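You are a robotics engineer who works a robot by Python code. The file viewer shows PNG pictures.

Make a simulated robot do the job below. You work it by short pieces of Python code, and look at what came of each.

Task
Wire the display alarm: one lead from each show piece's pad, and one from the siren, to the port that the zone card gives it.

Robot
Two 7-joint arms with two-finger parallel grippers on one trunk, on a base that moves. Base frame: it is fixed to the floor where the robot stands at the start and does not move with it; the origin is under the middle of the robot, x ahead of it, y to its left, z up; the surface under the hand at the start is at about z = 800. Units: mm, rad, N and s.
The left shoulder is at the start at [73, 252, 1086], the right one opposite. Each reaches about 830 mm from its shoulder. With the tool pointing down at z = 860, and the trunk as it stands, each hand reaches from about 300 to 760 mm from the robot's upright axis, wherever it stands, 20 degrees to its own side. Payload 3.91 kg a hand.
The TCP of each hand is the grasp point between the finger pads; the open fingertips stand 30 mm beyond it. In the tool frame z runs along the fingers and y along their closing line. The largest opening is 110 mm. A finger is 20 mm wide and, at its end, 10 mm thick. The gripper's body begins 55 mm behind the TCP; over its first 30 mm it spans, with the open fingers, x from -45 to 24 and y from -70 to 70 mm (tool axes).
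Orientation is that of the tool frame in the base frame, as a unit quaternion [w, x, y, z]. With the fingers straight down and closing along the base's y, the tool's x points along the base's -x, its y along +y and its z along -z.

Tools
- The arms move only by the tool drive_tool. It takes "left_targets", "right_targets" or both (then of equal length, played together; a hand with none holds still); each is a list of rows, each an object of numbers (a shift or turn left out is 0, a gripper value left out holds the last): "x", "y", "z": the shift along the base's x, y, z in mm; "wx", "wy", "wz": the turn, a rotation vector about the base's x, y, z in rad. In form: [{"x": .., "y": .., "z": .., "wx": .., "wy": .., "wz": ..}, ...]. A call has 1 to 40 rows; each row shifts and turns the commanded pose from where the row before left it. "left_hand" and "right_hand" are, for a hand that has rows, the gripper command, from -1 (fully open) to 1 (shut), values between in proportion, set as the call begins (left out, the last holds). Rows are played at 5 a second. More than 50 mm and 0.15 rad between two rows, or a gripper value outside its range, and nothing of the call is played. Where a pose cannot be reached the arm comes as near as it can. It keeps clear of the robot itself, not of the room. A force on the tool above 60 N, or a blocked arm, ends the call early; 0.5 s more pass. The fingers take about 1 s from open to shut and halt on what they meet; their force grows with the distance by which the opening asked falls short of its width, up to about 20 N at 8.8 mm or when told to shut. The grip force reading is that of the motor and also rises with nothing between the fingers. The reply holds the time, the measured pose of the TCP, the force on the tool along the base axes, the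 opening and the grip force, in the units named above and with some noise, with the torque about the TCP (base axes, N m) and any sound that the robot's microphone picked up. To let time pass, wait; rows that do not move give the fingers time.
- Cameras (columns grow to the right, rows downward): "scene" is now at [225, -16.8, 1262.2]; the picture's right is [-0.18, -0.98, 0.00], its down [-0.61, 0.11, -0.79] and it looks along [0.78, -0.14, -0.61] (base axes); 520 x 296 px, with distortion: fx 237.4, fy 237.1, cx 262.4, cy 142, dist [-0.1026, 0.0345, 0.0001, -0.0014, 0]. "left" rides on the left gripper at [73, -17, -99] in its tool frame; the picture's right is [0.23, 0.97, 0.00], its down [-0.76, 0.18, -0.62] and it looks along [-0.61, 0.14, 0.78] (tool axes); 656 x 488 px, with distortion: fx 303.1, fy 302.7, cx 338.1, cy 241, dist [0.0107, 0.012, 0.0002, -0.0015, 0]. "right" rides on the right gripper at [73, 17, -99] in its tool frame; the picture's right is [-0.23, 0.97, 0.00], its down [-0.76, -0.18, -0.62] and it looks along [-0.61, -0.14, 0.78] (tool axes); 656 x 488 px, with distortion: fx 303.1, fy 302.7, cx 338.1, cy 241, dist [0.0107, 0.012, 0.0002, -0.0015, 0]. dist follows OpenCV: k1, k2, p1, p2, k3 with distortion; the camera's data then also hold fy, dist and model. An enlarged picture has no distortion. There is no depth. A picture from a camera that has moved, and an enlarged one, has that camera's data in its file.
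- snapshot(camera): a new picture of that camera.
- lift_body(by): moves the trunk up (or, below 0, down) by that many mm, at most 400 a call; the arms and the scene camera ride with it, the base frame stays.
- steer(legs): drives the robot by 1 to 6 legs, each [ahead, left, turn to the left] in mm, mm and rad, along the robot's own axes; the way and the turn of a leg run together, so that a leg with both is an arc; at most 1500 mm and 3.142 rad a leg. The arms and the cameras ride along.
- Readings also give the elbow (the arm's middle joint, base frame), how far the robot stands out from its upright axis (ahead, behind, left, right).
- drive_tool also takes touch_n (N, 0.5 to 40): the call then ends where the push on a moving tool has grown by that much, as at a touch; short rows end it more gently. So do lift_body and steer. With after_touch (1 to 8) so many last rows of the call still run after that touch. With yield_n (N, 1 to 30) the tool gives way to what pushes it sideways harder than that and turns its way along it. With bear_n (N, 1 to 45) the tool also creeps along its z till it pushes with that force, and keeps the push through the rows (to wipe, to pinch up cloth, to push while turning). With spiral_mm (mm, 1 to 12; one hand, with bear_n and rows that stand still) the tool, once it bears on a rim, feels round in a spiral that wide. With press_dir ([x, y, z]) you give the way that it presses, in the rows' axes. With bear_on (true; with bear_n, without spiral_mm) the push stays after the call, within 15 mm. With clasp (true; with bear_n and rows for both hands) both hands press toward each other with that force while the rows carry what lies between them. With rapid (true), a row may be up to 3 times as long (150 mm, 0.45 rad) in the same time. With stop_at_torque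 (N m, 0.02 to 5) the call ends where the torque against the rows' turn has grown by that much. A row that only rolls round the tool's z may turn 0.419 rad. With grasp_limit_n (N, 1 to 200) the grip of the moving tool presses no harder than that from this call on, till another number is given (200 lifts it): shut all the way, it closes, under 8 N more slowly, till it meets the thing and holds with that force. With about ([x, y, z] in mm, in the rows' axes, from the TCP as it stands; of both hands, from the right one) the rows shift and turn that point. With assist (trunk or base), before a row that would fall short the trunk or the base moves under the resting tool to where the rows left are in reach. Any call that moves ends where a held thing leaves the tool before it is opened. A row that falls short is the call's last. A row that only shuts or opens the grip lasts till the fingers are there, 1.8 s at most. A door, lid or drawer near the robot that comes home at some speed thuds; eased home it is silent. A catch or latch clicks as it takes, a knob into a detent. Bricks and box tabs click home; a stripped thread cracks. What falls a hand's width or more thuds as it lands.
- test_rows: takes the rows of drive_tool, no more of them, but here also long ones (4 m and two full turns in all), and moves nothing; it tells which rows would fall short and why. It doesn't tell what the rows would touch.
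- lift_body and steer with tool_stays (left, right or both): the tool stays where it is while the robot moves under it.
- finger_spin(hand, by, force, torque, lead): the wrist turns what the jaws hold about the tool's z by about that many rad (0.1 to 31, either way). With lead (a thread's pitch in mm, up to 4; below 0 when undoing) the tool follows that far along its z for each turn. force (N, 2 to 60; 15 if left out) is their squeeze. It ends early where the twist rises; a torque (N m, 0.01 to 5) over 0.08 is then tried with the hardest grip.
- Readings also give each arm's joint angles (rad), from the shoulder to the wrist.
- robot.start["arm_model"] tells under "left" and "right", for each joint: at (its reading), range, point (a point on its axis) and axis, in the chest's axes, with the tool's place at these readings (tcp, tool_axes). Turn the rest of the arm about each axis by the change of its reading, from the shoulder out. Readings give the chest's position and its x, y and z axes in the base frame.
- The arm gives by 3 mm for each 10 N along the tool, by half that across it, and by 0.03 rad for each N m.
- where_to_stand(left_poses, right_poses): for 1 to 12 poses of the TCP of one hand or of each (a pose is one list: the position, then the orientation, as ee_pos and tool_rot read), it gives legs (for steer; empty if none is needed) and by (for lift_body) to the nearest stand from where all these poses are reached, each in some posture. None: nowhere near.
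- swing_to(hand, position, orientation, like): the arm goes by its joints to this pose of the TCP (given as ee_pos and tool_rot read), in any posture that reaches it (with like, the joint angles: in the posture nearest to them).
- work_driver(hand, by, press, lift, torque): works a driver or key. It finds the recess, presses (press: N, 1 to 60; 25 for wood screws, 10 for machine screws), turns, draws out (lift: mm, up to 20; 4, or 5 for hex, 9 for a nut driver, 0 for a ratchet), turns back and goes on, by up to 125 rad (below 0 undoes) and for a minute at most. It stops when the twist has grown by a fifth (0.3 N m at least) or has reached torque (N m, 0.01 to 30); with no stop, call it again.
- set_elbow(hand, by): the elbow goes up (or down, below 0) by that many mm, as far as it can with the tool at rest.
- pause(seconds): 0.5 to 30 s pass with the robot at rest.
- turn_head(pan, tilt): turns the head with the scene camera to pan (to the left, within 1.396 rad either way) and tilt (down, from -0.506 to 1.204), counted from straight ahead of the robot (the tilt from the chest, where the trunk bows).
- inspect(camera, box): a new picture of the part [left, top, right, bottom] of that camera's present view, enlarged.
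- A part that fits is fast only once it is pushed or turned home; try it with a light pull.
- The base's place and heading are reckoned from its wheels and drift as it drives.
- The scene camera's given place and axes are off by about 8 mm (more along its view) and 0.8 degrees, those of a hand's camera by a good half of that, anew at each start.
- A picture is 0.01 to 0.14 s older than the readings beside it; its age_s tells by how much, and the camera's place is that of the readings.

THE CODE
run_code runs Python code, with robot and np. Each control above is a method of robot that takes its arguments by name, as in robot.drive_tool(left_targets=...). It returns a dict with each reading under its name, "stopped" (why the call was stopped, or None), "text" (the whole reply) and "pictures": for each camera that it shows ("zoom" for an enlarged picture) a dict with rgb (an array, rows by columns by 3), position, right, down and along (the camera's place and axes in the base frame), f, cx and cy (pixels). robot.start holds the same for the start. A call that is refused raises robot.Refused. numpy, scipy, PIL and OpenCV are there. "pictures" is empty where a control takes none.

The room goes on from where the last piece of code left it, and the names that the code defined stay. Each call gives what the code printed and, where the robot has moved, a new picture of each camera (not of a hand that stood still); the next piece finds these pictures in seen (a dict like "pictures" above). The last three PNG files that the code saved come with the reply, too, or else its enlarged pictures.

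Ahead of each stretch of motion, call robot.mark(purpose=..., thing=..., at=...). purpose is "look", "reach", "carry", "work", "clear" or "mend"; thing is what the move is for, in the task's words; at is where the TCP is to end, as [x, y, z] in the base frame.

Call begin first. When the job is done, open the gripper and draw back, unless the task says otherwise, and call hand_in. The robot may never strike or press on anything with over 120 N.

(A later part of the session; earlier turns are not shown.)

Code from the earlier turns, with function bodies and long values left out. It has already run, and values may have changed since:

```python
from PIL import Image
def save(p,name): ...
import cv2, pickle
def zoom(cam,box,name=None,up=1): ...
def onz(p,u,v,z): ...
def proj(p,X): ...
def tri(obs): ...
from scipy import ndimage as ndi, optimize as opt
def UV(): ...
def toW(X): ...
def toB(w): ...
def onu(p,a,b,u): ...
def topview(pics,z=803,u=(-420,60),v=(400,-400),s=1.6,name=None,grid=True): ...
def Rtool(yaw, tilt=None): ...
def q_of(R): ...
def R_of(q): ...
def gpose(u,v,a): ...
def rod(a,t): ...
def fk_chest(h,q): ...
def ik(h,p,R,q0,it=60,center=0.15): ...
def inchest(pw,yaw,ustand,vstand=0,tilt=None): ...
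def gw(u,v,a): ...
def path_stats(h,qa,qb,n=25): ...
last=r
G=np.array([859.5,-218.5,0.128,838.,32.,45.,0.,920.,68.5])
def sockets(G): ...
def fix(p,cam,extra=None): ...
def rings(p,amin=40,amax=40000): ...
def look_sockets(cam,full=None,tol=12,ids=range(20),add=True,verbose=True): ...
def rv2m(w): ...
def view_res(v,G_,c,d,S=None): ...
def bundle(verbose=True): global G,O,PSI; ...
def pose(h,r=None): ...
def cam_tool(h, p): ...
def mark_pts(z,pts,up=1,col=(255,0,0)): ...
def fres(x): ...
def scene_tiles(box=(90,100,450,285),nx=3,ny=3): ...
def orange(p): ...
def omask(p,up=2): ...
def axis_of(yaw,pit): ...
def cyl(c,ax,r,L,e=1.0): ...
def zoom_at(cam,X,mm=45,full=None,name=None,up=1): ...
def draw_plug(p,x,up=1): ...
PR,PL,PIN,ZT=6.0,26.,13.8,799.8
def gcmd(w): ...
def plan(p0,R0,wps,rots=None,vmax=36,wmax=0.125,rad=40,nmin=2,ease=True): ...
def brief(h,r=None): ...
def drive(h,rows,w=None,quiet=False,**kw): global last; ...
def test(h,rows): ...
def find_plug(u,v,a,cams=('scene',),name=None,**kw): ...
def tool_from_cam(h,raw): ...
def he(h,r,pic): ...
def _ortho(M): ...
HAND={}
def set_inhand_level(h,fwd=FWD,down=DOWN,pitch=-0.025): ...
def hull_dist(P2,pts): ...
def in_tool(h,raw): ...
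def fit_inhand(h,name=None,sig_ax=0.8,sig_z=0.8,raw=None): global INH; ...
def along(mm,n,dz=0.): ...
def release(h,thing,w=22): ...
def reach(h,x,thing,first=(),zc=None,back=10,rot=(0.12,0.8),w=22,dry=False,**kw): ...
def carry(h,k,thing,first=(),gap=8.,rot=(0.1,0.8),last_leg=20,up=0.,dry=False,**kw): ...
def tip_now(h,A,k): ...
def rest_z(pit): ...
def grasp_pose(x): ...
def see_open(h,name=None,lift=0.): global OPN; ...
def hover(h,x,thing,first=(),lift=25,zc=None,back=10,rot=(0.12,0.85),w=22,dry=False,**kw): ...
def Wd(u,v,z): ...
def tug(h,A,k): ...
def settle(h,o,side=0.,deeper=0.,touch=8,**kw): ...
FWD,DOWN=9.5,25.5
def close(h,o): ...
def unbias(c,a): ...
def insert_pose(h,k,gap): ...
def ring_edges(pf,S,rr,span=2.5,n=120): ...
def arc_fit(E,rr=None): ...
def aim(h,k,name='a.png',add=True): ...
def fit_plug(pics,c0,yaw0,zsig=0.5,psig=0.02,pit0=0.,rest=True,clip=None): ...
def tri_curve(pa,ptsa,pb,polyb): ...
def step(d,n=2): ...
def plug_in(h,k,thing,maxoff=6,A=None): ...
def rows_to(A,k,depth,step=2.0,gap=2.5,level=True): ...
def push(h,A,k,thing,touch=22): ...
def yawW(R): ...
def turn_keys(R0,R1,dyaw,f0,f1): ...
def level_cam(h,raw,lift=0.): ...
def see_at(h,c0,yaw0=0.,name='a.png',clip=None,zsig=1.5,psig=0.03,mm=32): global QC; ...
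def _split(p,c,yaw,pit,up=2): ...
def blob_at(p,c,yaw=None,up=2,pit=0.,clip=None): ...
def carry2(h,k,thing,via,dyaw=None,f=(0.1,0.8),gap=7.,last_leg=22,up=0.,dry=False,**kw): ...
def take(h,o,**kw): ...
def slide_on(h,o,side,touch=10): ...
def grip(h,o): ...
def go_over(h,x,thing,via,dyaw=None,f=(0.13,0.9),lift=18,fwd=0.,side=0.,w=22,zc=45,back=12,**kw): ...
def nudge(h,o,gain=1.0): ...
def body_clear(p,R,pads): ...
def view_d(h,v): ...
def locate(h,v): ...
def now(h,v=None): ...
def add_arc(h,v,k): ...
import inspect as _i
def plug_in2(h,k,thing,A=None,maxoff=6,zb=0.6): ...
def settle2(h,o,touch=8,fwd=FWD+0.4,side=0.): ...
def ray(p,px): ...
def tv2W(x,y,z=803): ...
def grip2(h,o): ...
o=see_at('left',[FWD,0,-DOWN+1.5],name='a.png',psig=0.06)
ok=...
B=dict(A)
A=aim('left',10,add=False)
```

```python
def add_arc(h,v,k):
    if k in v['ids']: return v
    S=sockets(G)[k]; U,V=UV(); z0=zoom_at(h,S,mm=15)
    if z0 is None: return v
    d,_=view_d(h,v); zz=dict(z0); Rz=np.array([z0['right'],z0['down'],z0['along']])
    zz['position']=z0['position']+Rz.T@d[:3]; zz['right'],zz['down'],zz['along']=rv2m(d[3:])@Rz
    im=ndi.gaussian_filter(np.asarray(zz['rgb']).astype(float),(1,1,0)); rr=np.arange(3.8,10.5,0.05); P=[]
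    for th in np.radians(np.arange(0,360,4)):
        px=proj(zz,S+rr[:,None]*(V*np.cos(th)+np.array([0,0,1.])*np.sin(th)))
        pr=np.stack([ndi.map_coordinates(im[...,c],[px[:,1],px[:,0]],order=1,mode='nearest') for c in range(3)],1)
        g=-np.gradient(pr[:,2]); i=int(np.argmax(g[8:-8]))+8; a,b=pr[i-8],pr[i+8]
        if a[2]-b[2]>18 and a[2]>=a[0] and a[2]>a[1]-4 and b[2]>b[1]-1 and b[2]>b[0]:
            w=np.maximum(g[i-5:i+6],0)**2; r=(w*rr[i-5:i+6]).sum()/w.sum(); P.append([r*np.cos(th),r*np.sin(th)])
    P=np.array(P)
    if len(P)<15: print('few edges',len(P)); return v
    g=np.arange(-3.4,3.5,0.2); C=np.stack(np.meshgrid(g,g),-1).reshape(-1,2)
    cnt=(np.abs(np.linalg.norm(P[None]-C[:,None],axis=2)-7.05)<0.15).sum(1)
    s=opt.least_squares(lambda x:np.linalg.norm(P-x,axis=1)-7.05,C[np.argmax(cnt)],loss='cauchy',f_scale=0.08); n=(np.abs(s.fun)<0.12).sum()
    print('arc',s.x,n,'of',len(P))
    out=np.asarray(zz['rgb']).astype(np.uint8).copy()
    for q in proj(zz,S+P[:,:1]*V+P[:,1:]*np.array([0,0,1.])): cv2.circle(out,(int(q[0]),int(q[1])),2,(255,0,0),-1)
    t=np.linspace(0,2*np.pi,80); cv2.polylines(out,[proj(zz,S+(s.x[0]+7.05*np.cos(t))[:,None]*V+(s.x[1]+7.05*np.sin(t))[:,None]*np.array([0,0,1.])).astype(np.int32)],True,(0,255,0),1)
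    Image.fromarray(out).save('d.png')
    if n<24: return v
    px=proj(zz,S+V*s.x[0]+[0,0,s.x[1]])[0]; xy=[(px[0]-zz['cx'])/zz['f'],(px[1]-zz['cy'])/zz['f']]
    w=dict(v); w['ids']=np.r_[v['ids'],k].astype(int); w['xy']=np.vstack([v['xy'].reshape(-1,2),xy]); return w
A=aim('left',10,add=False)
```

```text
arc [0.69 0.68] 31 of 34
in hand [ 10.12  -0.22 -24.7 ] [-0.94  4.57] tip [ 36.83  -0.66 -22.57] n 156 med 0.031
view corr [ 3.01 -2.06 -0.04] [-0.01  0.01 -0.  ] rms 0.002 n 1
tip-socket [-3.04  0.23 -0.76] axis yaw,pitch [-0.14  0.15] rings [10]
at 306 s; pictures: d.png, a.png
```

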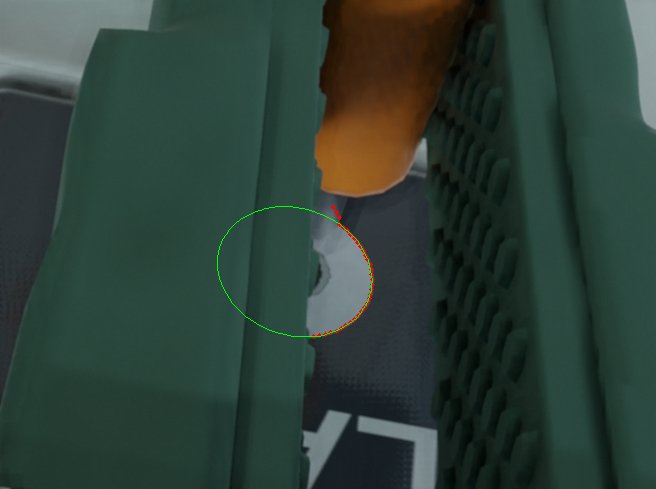

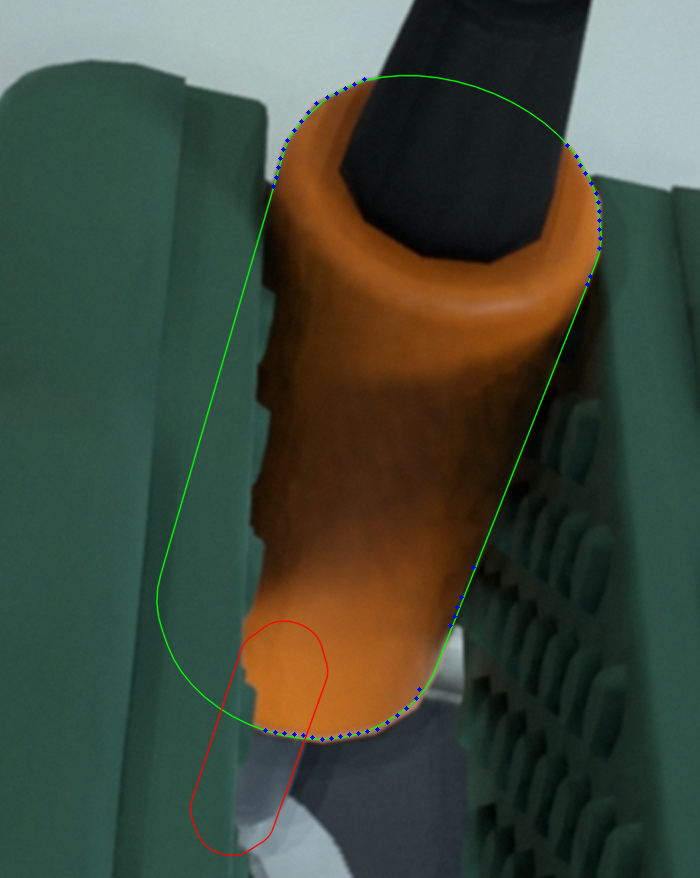

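```python
A,ok=plug_in2('left',10,'flask lead plug into its pad',A=A,zb=0.5); print(ok)
zoom_at('left',sockets(G)[10],35,name='b.png',up=1.5);
T1=scene_tiles(); topview(T1,z=803,u=(-400,60),v=(380,-180),s=2.2,name='c.png');
zoom_at('scene',toB([-150,190,815]),85,name='a.png',up=2.4);
```

```text
t=307.6 left W=[  9.1  307.05 940.2 ] yaw=1.3 tilt=16.9 F(u,v,z)=[-2.53 -0.13 -0.1 ] open=11.0 gf=20.0 q=[ 2.33  0.67 -1.87  1.18 -1.49  1.23 -2.63] elbow=[-334.  418. 1137.] stop=None
    left joints allow a turn about the tool's z of: [0.349, -5.585]
tip-socket [4.7  0.62 1.14] rings 0
t=309.0 left W=[ 19.66 307.9  939.6 ] yaw=1.2 tilt=16.3 F(u,v,z)=[-15.25  -1.45   0.8 ] open=11.0 gf=20.0 q=[ 2.31  0.62 -1.86  1.09 -1.47  1.25 -2.68] elbow=[-324.  403. 1138.] stop=None
    left joints allow a turn about the tool's z of: [0.175, -5.76] | heard: snap
tip-socket [14.93 -0.04  0.79] rings 0
pull 2.1 N []
tip-socket [13.91 -0.69  1.36] rings 0
True
at 310 s; pictures: scene, left, b.png, c.png, a.png
```

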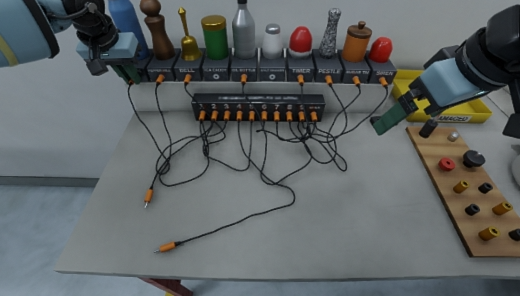

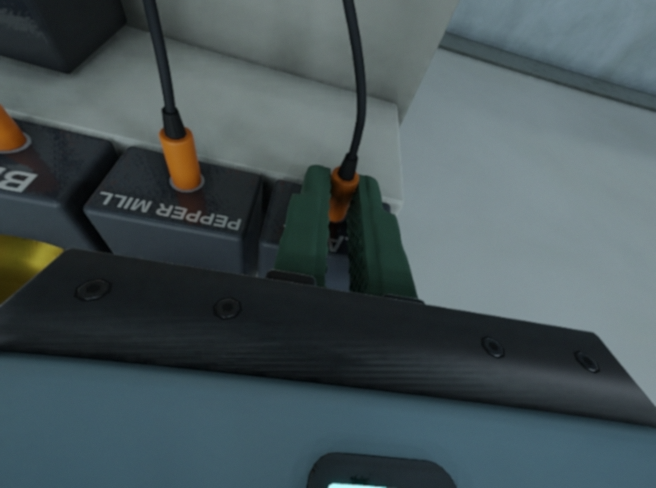

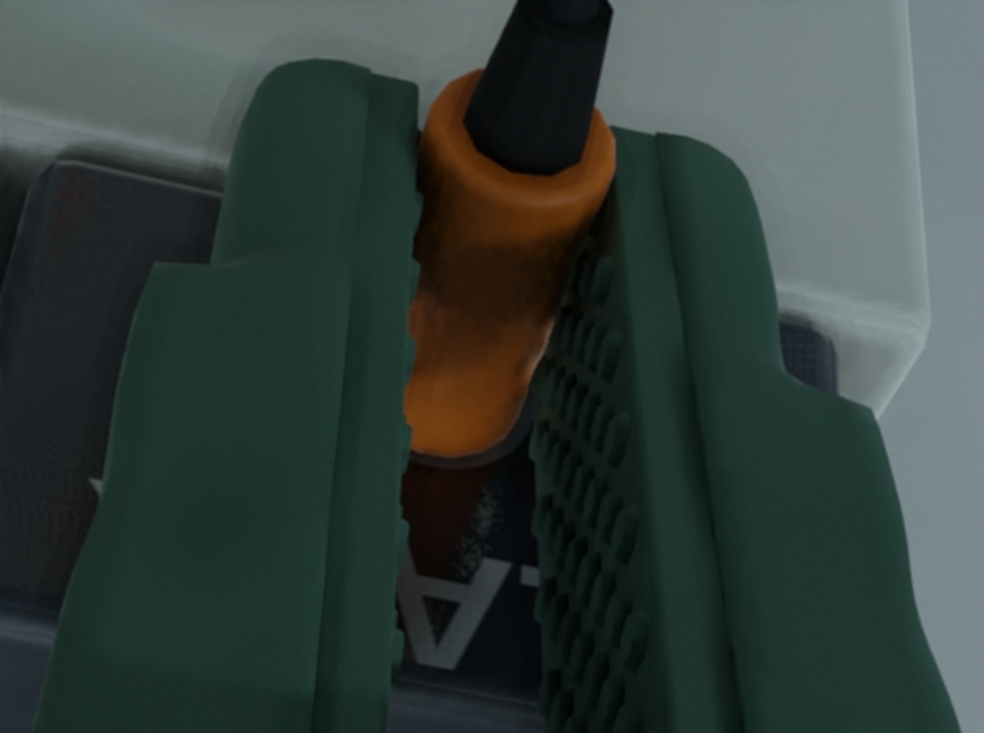

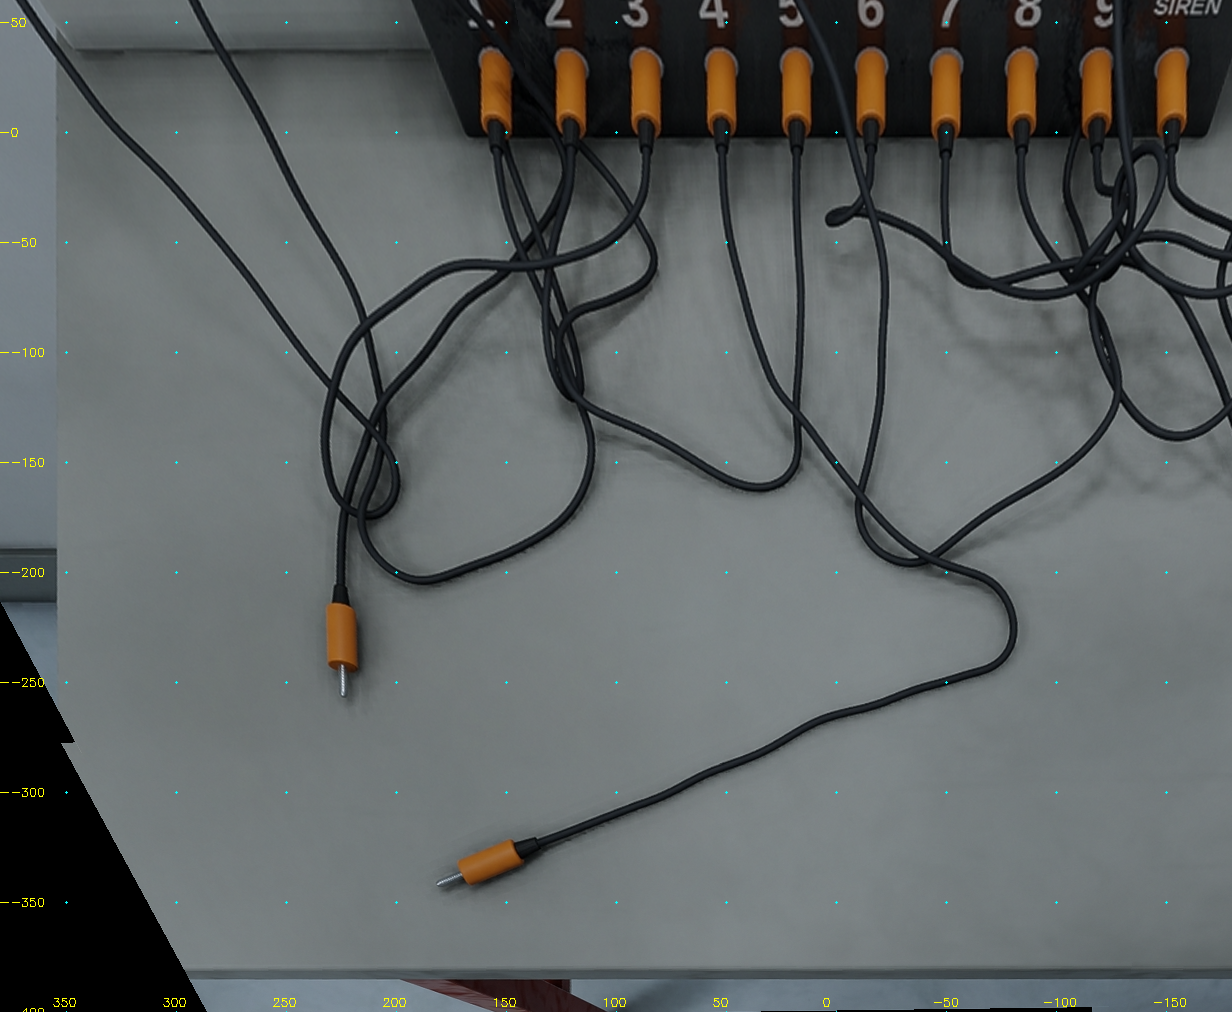

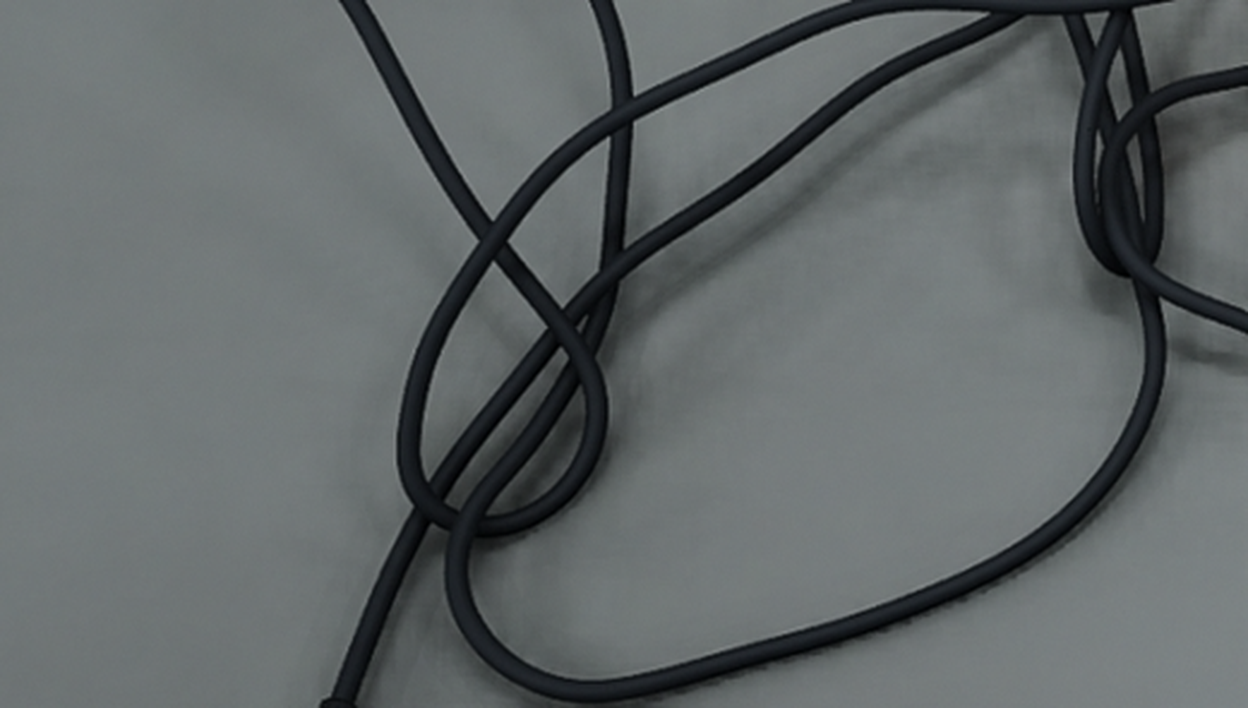

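```python
x=find_plug(-229,224,180,name='a.png',psig=0.15,pit0=-0.05,zsig=0.7)
```

```text
plug [-230.79  223.62  804.92] [180.93  -0.26] [0.18]
at 310 s; pictures: a.png
```

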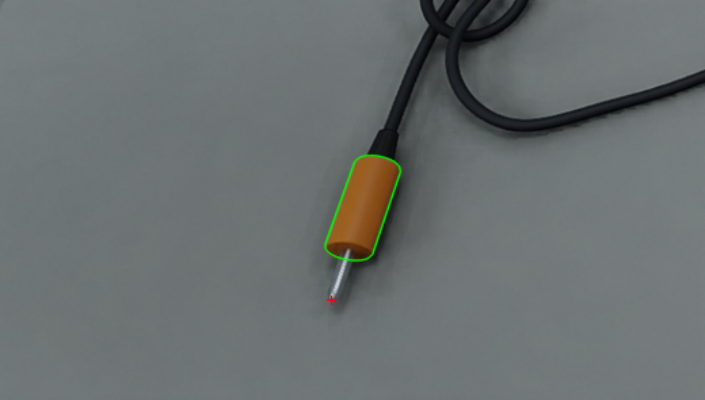

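```python
x[4]=0.
release('left','flask lead plug',w=20)
o=go_over('left',x,'tea caddy lead, second plug',[('d',Wd(-32,0,14)),[-130,268,945]],dyaw=np.radians(180),w=22,f=(0.1,0.94),zc=42,back=8)
```

```text
t=317.0 left W=[-220.51  220.09  848.3 ] yaw=-179.4 tilt=19.8 F(u,v,z)=[-0.08  0.21  0.4 ] open=21.9 gf=0.1 q=[ 2.38  0.73 -2.11  1.77 -1.15  1.4   0.87] elbow=[-347.  435. 1140.] stop=None
    left joints allow a turn about the tool's z of: [3.84, -2.269]
aim [-221.29  223.78  848.3 ]
plug from the hand [ 11.89  -2.97 -43.66] [0.72 0.42] [0.2]
at 317 s; pictures: scene, left, a.png
```

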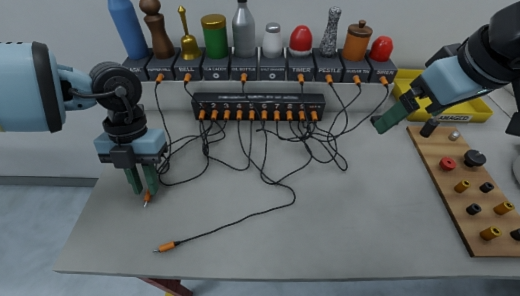

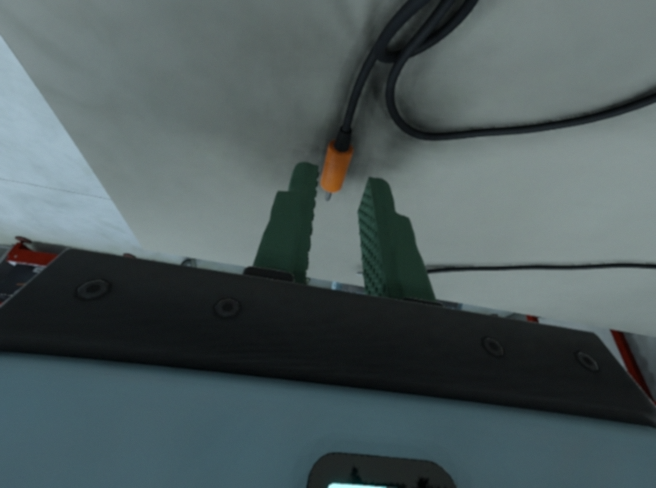

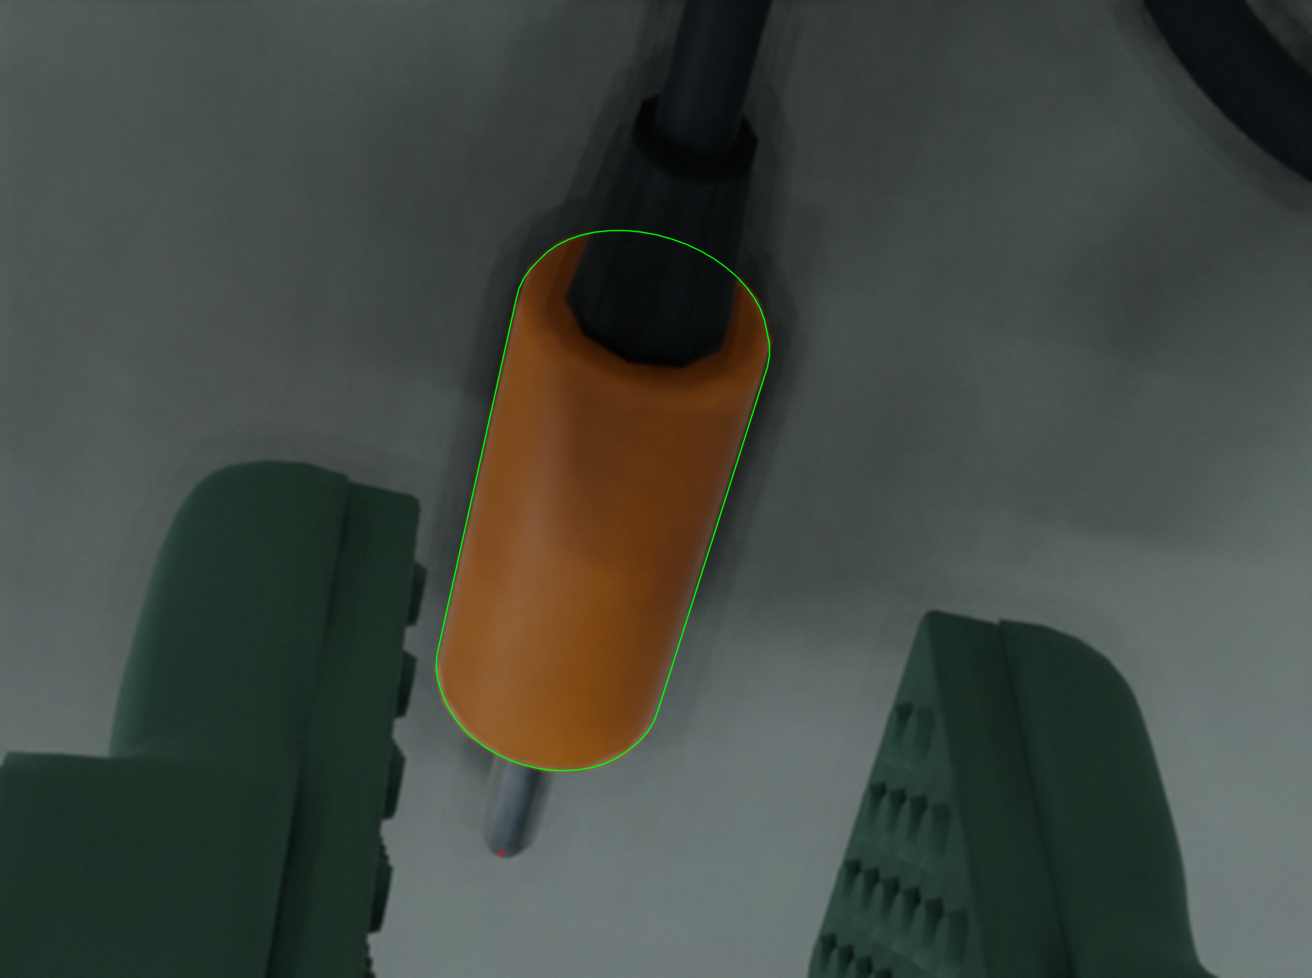

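```python
o=settle2('left',o,fwd=FWD+0.8,side=1.2); ok=grip2('left',o); print(ok)
if ok:
    p_,R_=insert_pose('left',13,-PIN); print(toW(p_), body_clear(p_,R_,[12,14]))
```

```text
plug [-232.24  222.79  804.57] goal [-221.92  221.76  830.07]
t=318.1 left W=[-222.1   222.98  832.8 ] yaw=-178.9 tilt=19.7 F(u,v,z)=[-0.57  0.26  1.6 ] open=22.0 gf=0.1 q=[ 2.35  0.73 -2.12  1.77 -1.17  1.37  0.88] elbow=[-345.  441. 1132.] stop=None
    left joints allow a turn about the tool's z of: [3.84, -2.269]
plug from the hand [  9.46  -0.41 -26.  ] [0.27 0.32] [0.2]
t=318.6 left W=[-222.05  223.48  832.8 ] yaw=-179.0 tilt=19.7 F(u,v,z)=[-0.49  1.06  3.1 ] open=10.6 gf=19.8 q=[ 2.35  0.73 -2.12  1.77 -1.17  1.37  0.88] elbow=[-345.  441. 1132.] stop=None
    left joints allow a turn about the tool's z of: [3.84, -2.269]
in hand [  9.98  -0.32 -26.46] [-0.86  2.95] tip [ 36.74  -0.72 -25.08] n 158 med 0.032
True
[ 17.11 103.73 940.49] [72.0, 71.4]
at 319 s; pictures: scene, left, a.png, b.png
```

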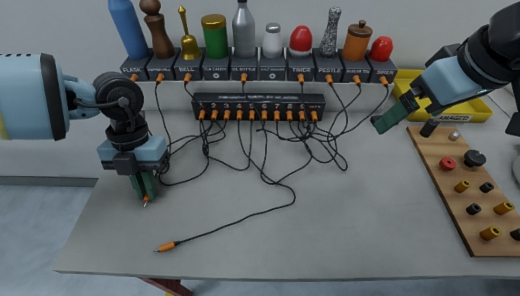

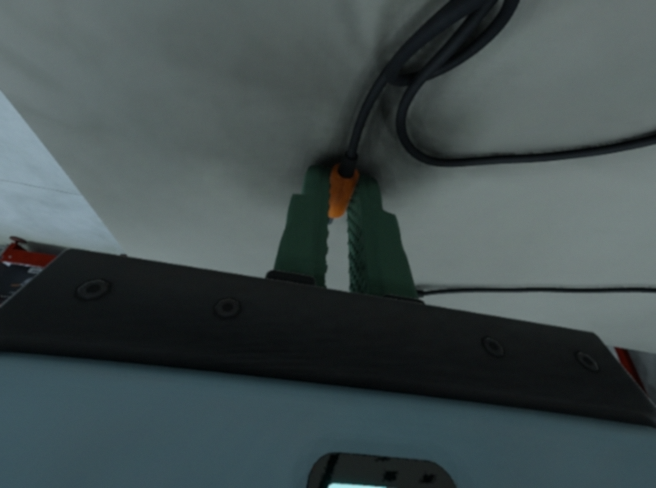

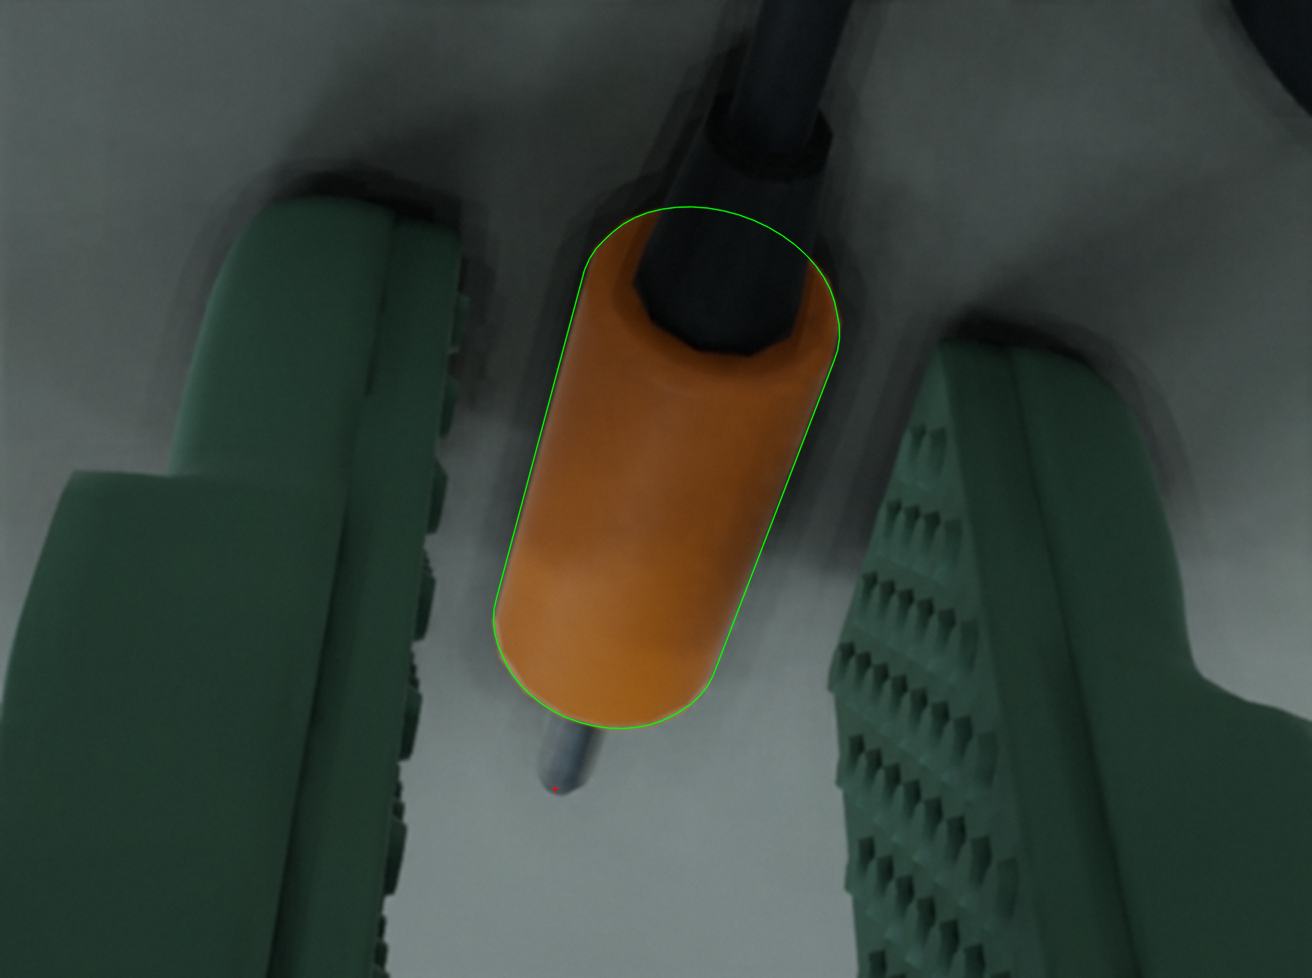

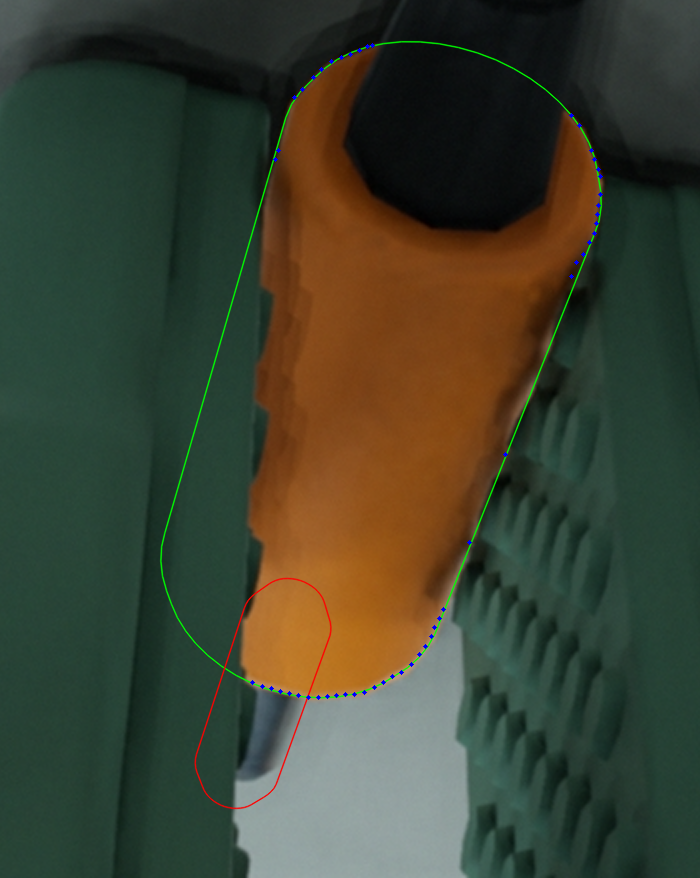

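```python
ok=carry2('left',13,'tea caddy lead, second plug to its pad',[('d',Wd(-6,-2,50)),[-215,180,945],[-105,112,950]],dyaw=np.radians(-180),f=(0.08,0.72),vmax=27)
if ok:
    A=aim('left',13)
T1=scene_tiles(); topview(T1,z=803,u=(-400,60),v=(380,-180),s=2.2,name='c.png');
```

```text
t=320.6 left W=[-223.33  209.03  898.  ] yaw=148.1 tilt=19.8 F(u,v,z)=[ 0.24 -0.53 -0.2 ] open=0.4 gf=16.1 q=[ 2.44  0.67 -2.03  1.83 -1.21  1.57  0.47] elbow=[-341.  417. 1165.] stop=stopped in row 8 (left hand): the held thing left the tool; the commanded pose is now the measured one
    left joints allow a turn about the tool's z of: [3.491, -2.618] | stopped in row 8 (left hand): the held thing left the tool; the commanded pose is now the measured one
aim [ -4.69 103.73 940.49]
at 321 s; pictures: scene, left, c.png
```

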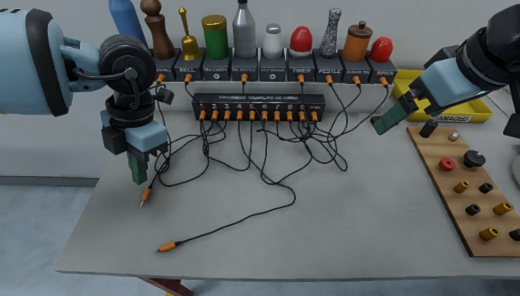

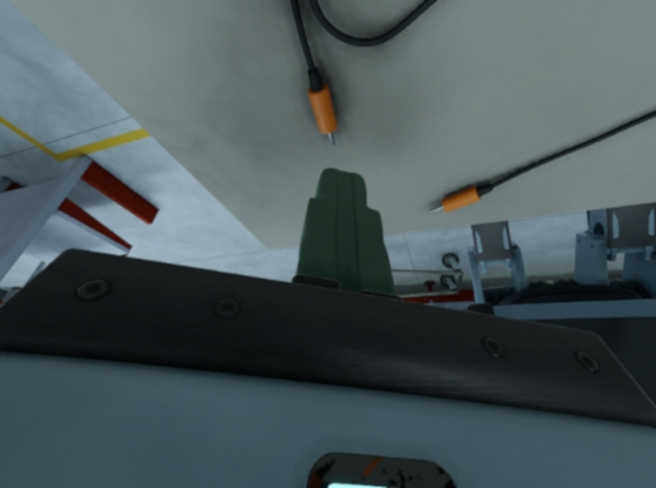

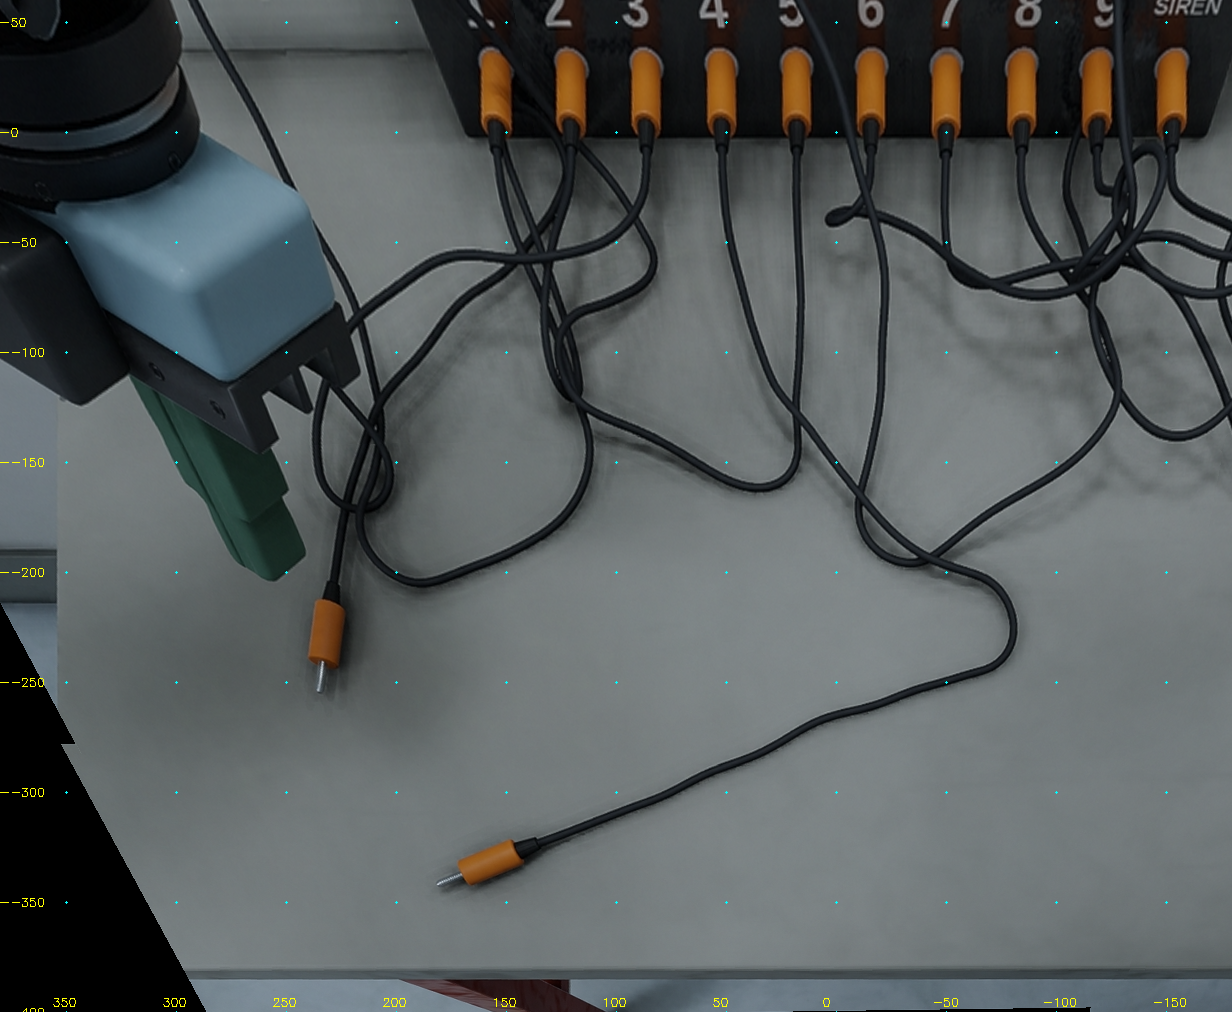

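```python
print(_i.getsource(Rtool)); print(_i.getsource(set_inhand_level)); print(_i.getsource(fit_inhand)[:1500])
x=find_plug(-227,232,175,name='a.png',psig=0.15,pit0=0,zsig=0.7)
zoom_at('scene',toB([-170,210,815]),70,name='b.png',up=2.4);
zoom_at('scene',toB([60,103,980]),120,name='c.png',up=2.4);
```

```text
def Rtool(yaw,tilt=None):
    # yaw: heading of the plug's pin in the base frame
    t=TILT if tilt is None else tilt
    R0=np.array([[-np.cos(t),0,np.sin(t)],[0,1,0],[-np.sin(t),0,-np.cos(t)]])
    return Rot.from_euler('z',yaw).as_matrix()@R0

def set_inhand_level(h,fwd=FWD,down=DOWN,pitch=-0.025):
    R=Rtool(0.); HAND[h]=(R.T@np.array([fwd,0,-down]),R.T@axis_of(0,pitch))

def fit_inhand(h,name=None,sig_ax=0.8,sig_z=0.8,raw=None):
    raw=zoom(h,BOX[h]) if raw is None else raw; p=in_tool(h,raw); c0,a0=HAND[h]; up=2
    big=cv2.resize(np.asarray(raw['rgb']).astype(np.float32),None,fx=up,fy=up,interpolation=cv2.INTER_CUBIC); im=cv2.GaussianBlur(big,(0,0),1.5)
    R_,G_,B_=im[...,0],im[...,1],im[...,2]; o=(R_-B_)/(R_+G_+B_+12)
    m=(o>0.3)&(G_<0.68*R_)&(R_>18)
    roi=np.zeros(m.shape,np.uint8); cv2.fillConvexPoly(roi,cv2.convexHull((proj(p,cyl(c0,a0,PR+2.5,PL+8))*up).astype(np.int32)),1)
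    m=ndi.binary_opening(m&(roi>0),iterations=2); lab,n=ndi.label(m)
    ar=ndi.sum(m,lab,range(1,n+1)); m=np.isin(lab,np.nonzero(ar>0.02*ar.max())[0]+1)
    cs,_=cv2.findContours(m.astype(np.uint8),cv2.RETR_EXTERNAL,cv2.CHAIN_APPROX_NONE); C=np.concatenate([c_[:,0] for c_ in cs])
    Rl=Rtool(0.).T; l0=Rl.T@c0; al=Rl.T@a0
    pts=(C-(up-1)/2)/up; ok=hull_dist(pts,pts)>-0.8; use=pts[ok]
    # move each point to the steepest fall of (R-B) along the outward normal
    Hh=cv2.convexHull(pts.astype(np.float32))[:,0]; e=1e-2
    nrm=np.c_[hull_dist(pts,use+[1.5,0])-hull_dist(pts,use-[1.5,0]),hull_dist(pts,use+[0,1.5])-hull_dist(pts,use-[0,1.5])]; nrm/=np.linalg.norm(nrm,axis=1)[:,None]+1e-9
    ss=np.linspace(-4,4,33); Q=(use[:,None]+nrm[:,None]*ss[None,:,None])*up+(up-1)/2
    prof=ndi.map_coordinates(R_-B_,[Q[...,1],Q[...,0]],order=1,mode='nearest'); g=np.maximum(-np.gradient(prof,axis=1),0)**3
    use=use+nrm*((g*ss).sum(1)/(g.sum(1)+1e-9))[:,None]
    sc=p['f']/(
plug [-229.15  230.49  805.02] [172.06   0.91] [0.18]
at 321 s; pictures: a.png, b.png, c.png
```

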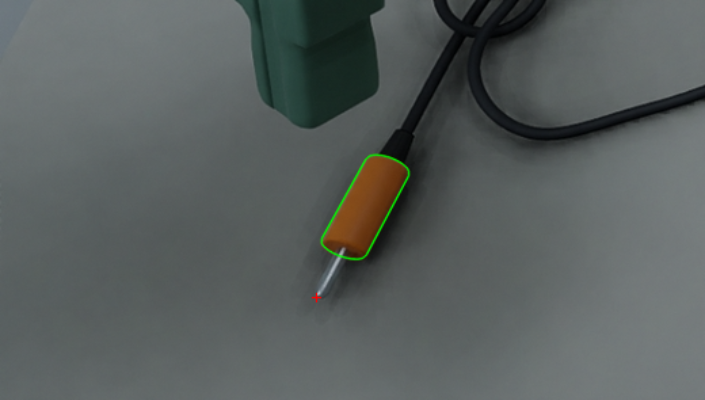

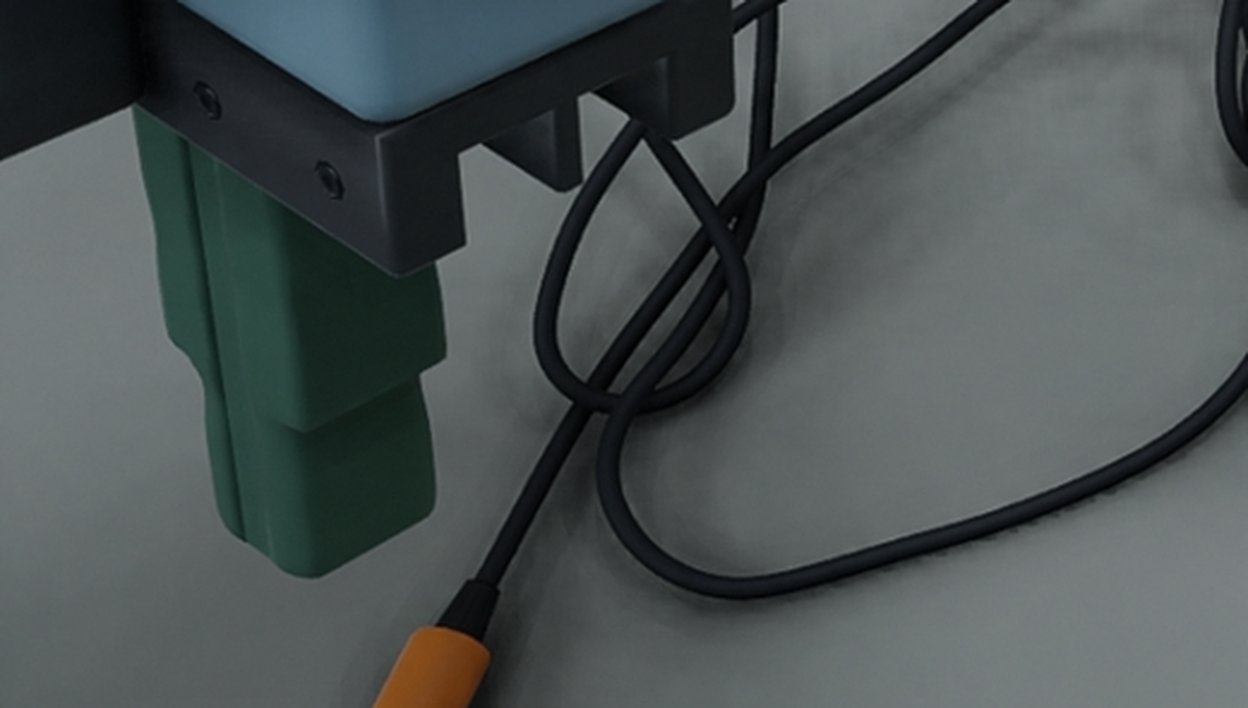

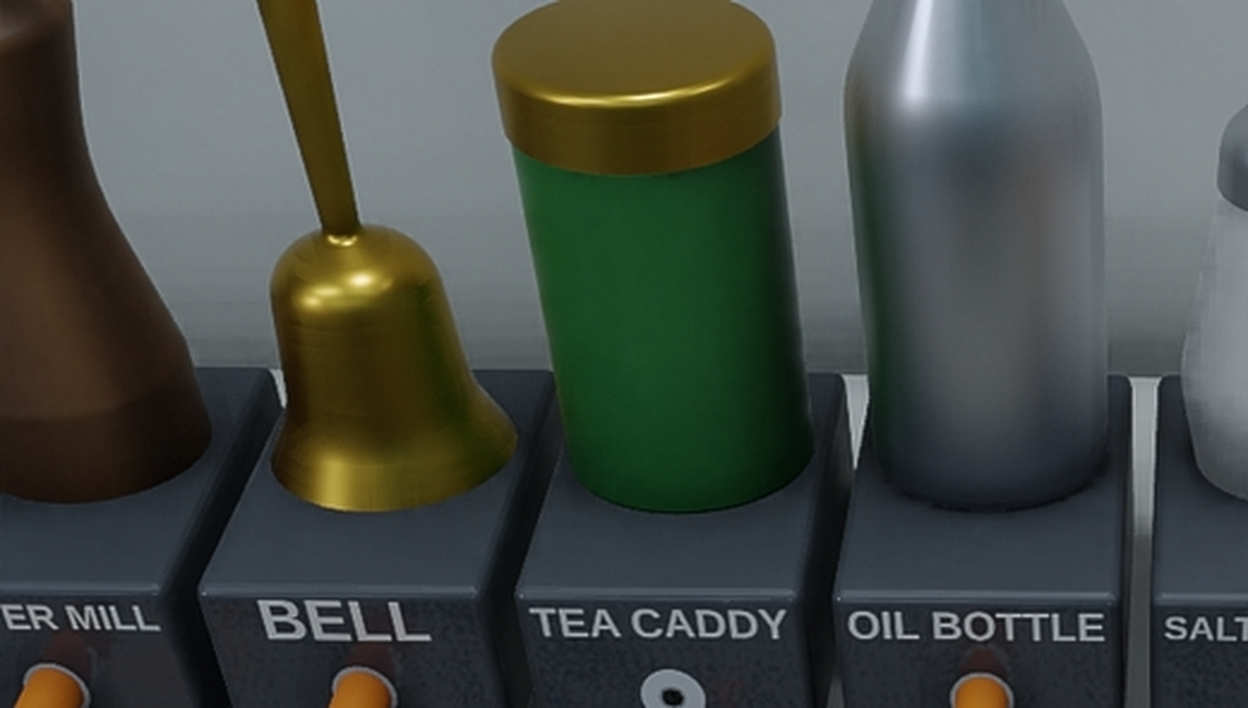

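```python
TILT=np.radians(11); FWD=6.0; DOWN=25.3
x[4]=0.
pg,Rg=grasp_pose(x); p,R=now('left'); ph=pg+[0,0,18]
rows=plan(p,R,[ph+[0,0,22]-3*axis_of(x[3],0),ph],[(0.8,Rg)],vmax=16,rad=20)
print(len(rows),robot.test_rows(left_targets=rows)['text'])
robot.mark(purpose='mend',thing='tea caddy lead, second plug (slipped)',at=pg.tolist())
drive('left',rows,w=22); print(toW(ph))
o=see_at('left',[FWD,0,-DOWN-18])
```

```text
6 every row is in reach
t=322.2 left W=[-221.36  230.75  848.3 ] yaw=172.0 tilt=10.9 F(u,v,z)=[-0.63 -0.23  1.3 ] open=22.0 gf=0.1 q=[ 2.38  0.81 -2.09  1.9  -1.34  1.34  0.83] elbow=[-366.  455. 1140.] stop=None
    left joints allow a turn about the tool's z of: [3.84, -2.269]
[-223.21  229.66  848.1 ]
plug from the hand [  7.47   2.28 -43.07] [0.04 1.01] [0.14]
at 322 s; pictures: scene, left, a.png
```

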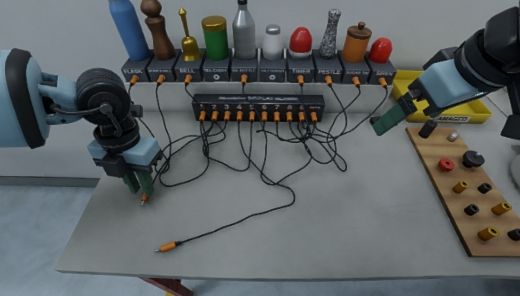

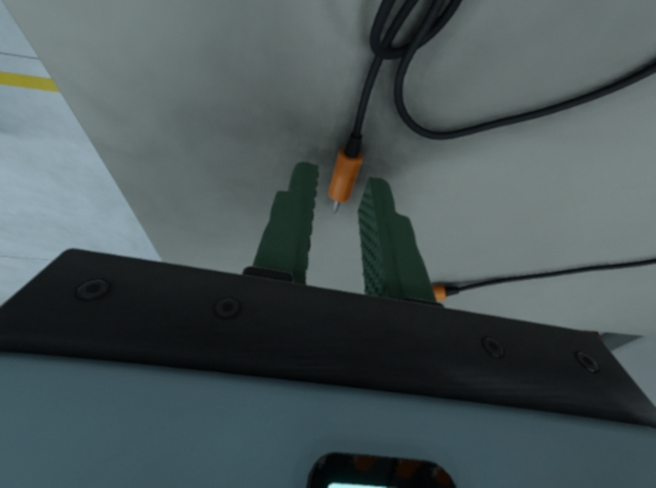

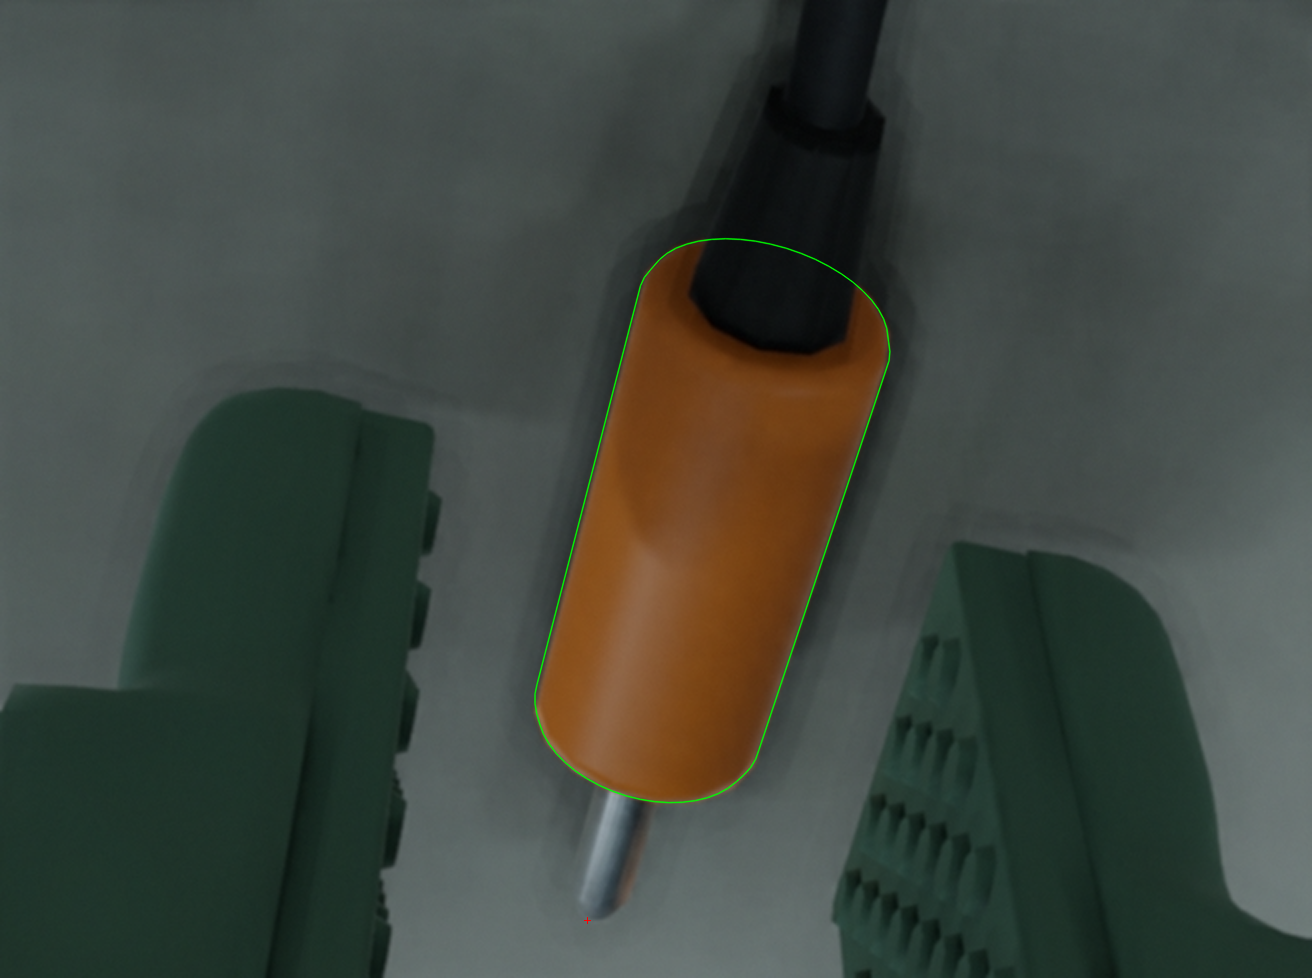

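```python
def grip3(h,o):
    if o is not None and FWD-2<o[0][0]<FWD+2 and -26.4<o[0][2]<-22 and abs(o[1])<0.2:
        close(h,o); HAND[h]=fit_inhand(h,'b.png')
        if not 10.1<last[h+'_opening']<11.9: print('ODD OPENING'); return False
        return True
    print('NOT CLOSED'); return False
o=settle2('left',o,fwd=FWD+0.4,side=-0.8); ok=grip3('left',o); print(ok)
if ok:
    p_,R_=insert_pose('left',13,-PIN); print(toW(p_), toW(p_+R_@[-45,0,-55]))
```

```text
plug [-229.    229.48  805.22] goal [-222.55  229.36  830.52]
t=323.4 left W=[-222.32  228.34  831.4 ] yaw=172.0 tilt=10.9 F(u,v,z)=[0.08 0.7  0.2 ] open=22.0 gf=0.0 q=[ 2.35  0.79 -2.1   1.89 -1.36  1.31  0.83] elbow=[-360.  452. 1134.] stop=None
    left joints allow a turn about the tool's z of: [3.84, -2.269]
plug from the hand [  7.47   0.09 -25.87] [0.2  0.48] [0.17]
t=323.9 left W=[-222.31  228.44  831.3 ] yaw=172.0 tilt=10.9 F(u,v,z)=[0.04 0.4  0.3 ] open=10.8 gf=20.1 q=[ 2.35  0.79 -2.1   1.89 -1.36  1.31  0.83] elbow=[-360.  452. 1134.] stop=None
    left joints allow a turn about the tool's z of: [3.84, -2.269]
in hand [  7.93  -0.3  -26.49] [-0.46  3.59] tip [ 34.68  -0.51 -24.81] n 158 med 0.025
True
[ 19.46 103.79 940.56] [  55.29  104.08 1001.93]
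at 324 s; pictures: scene, left, a.png, b.png
```

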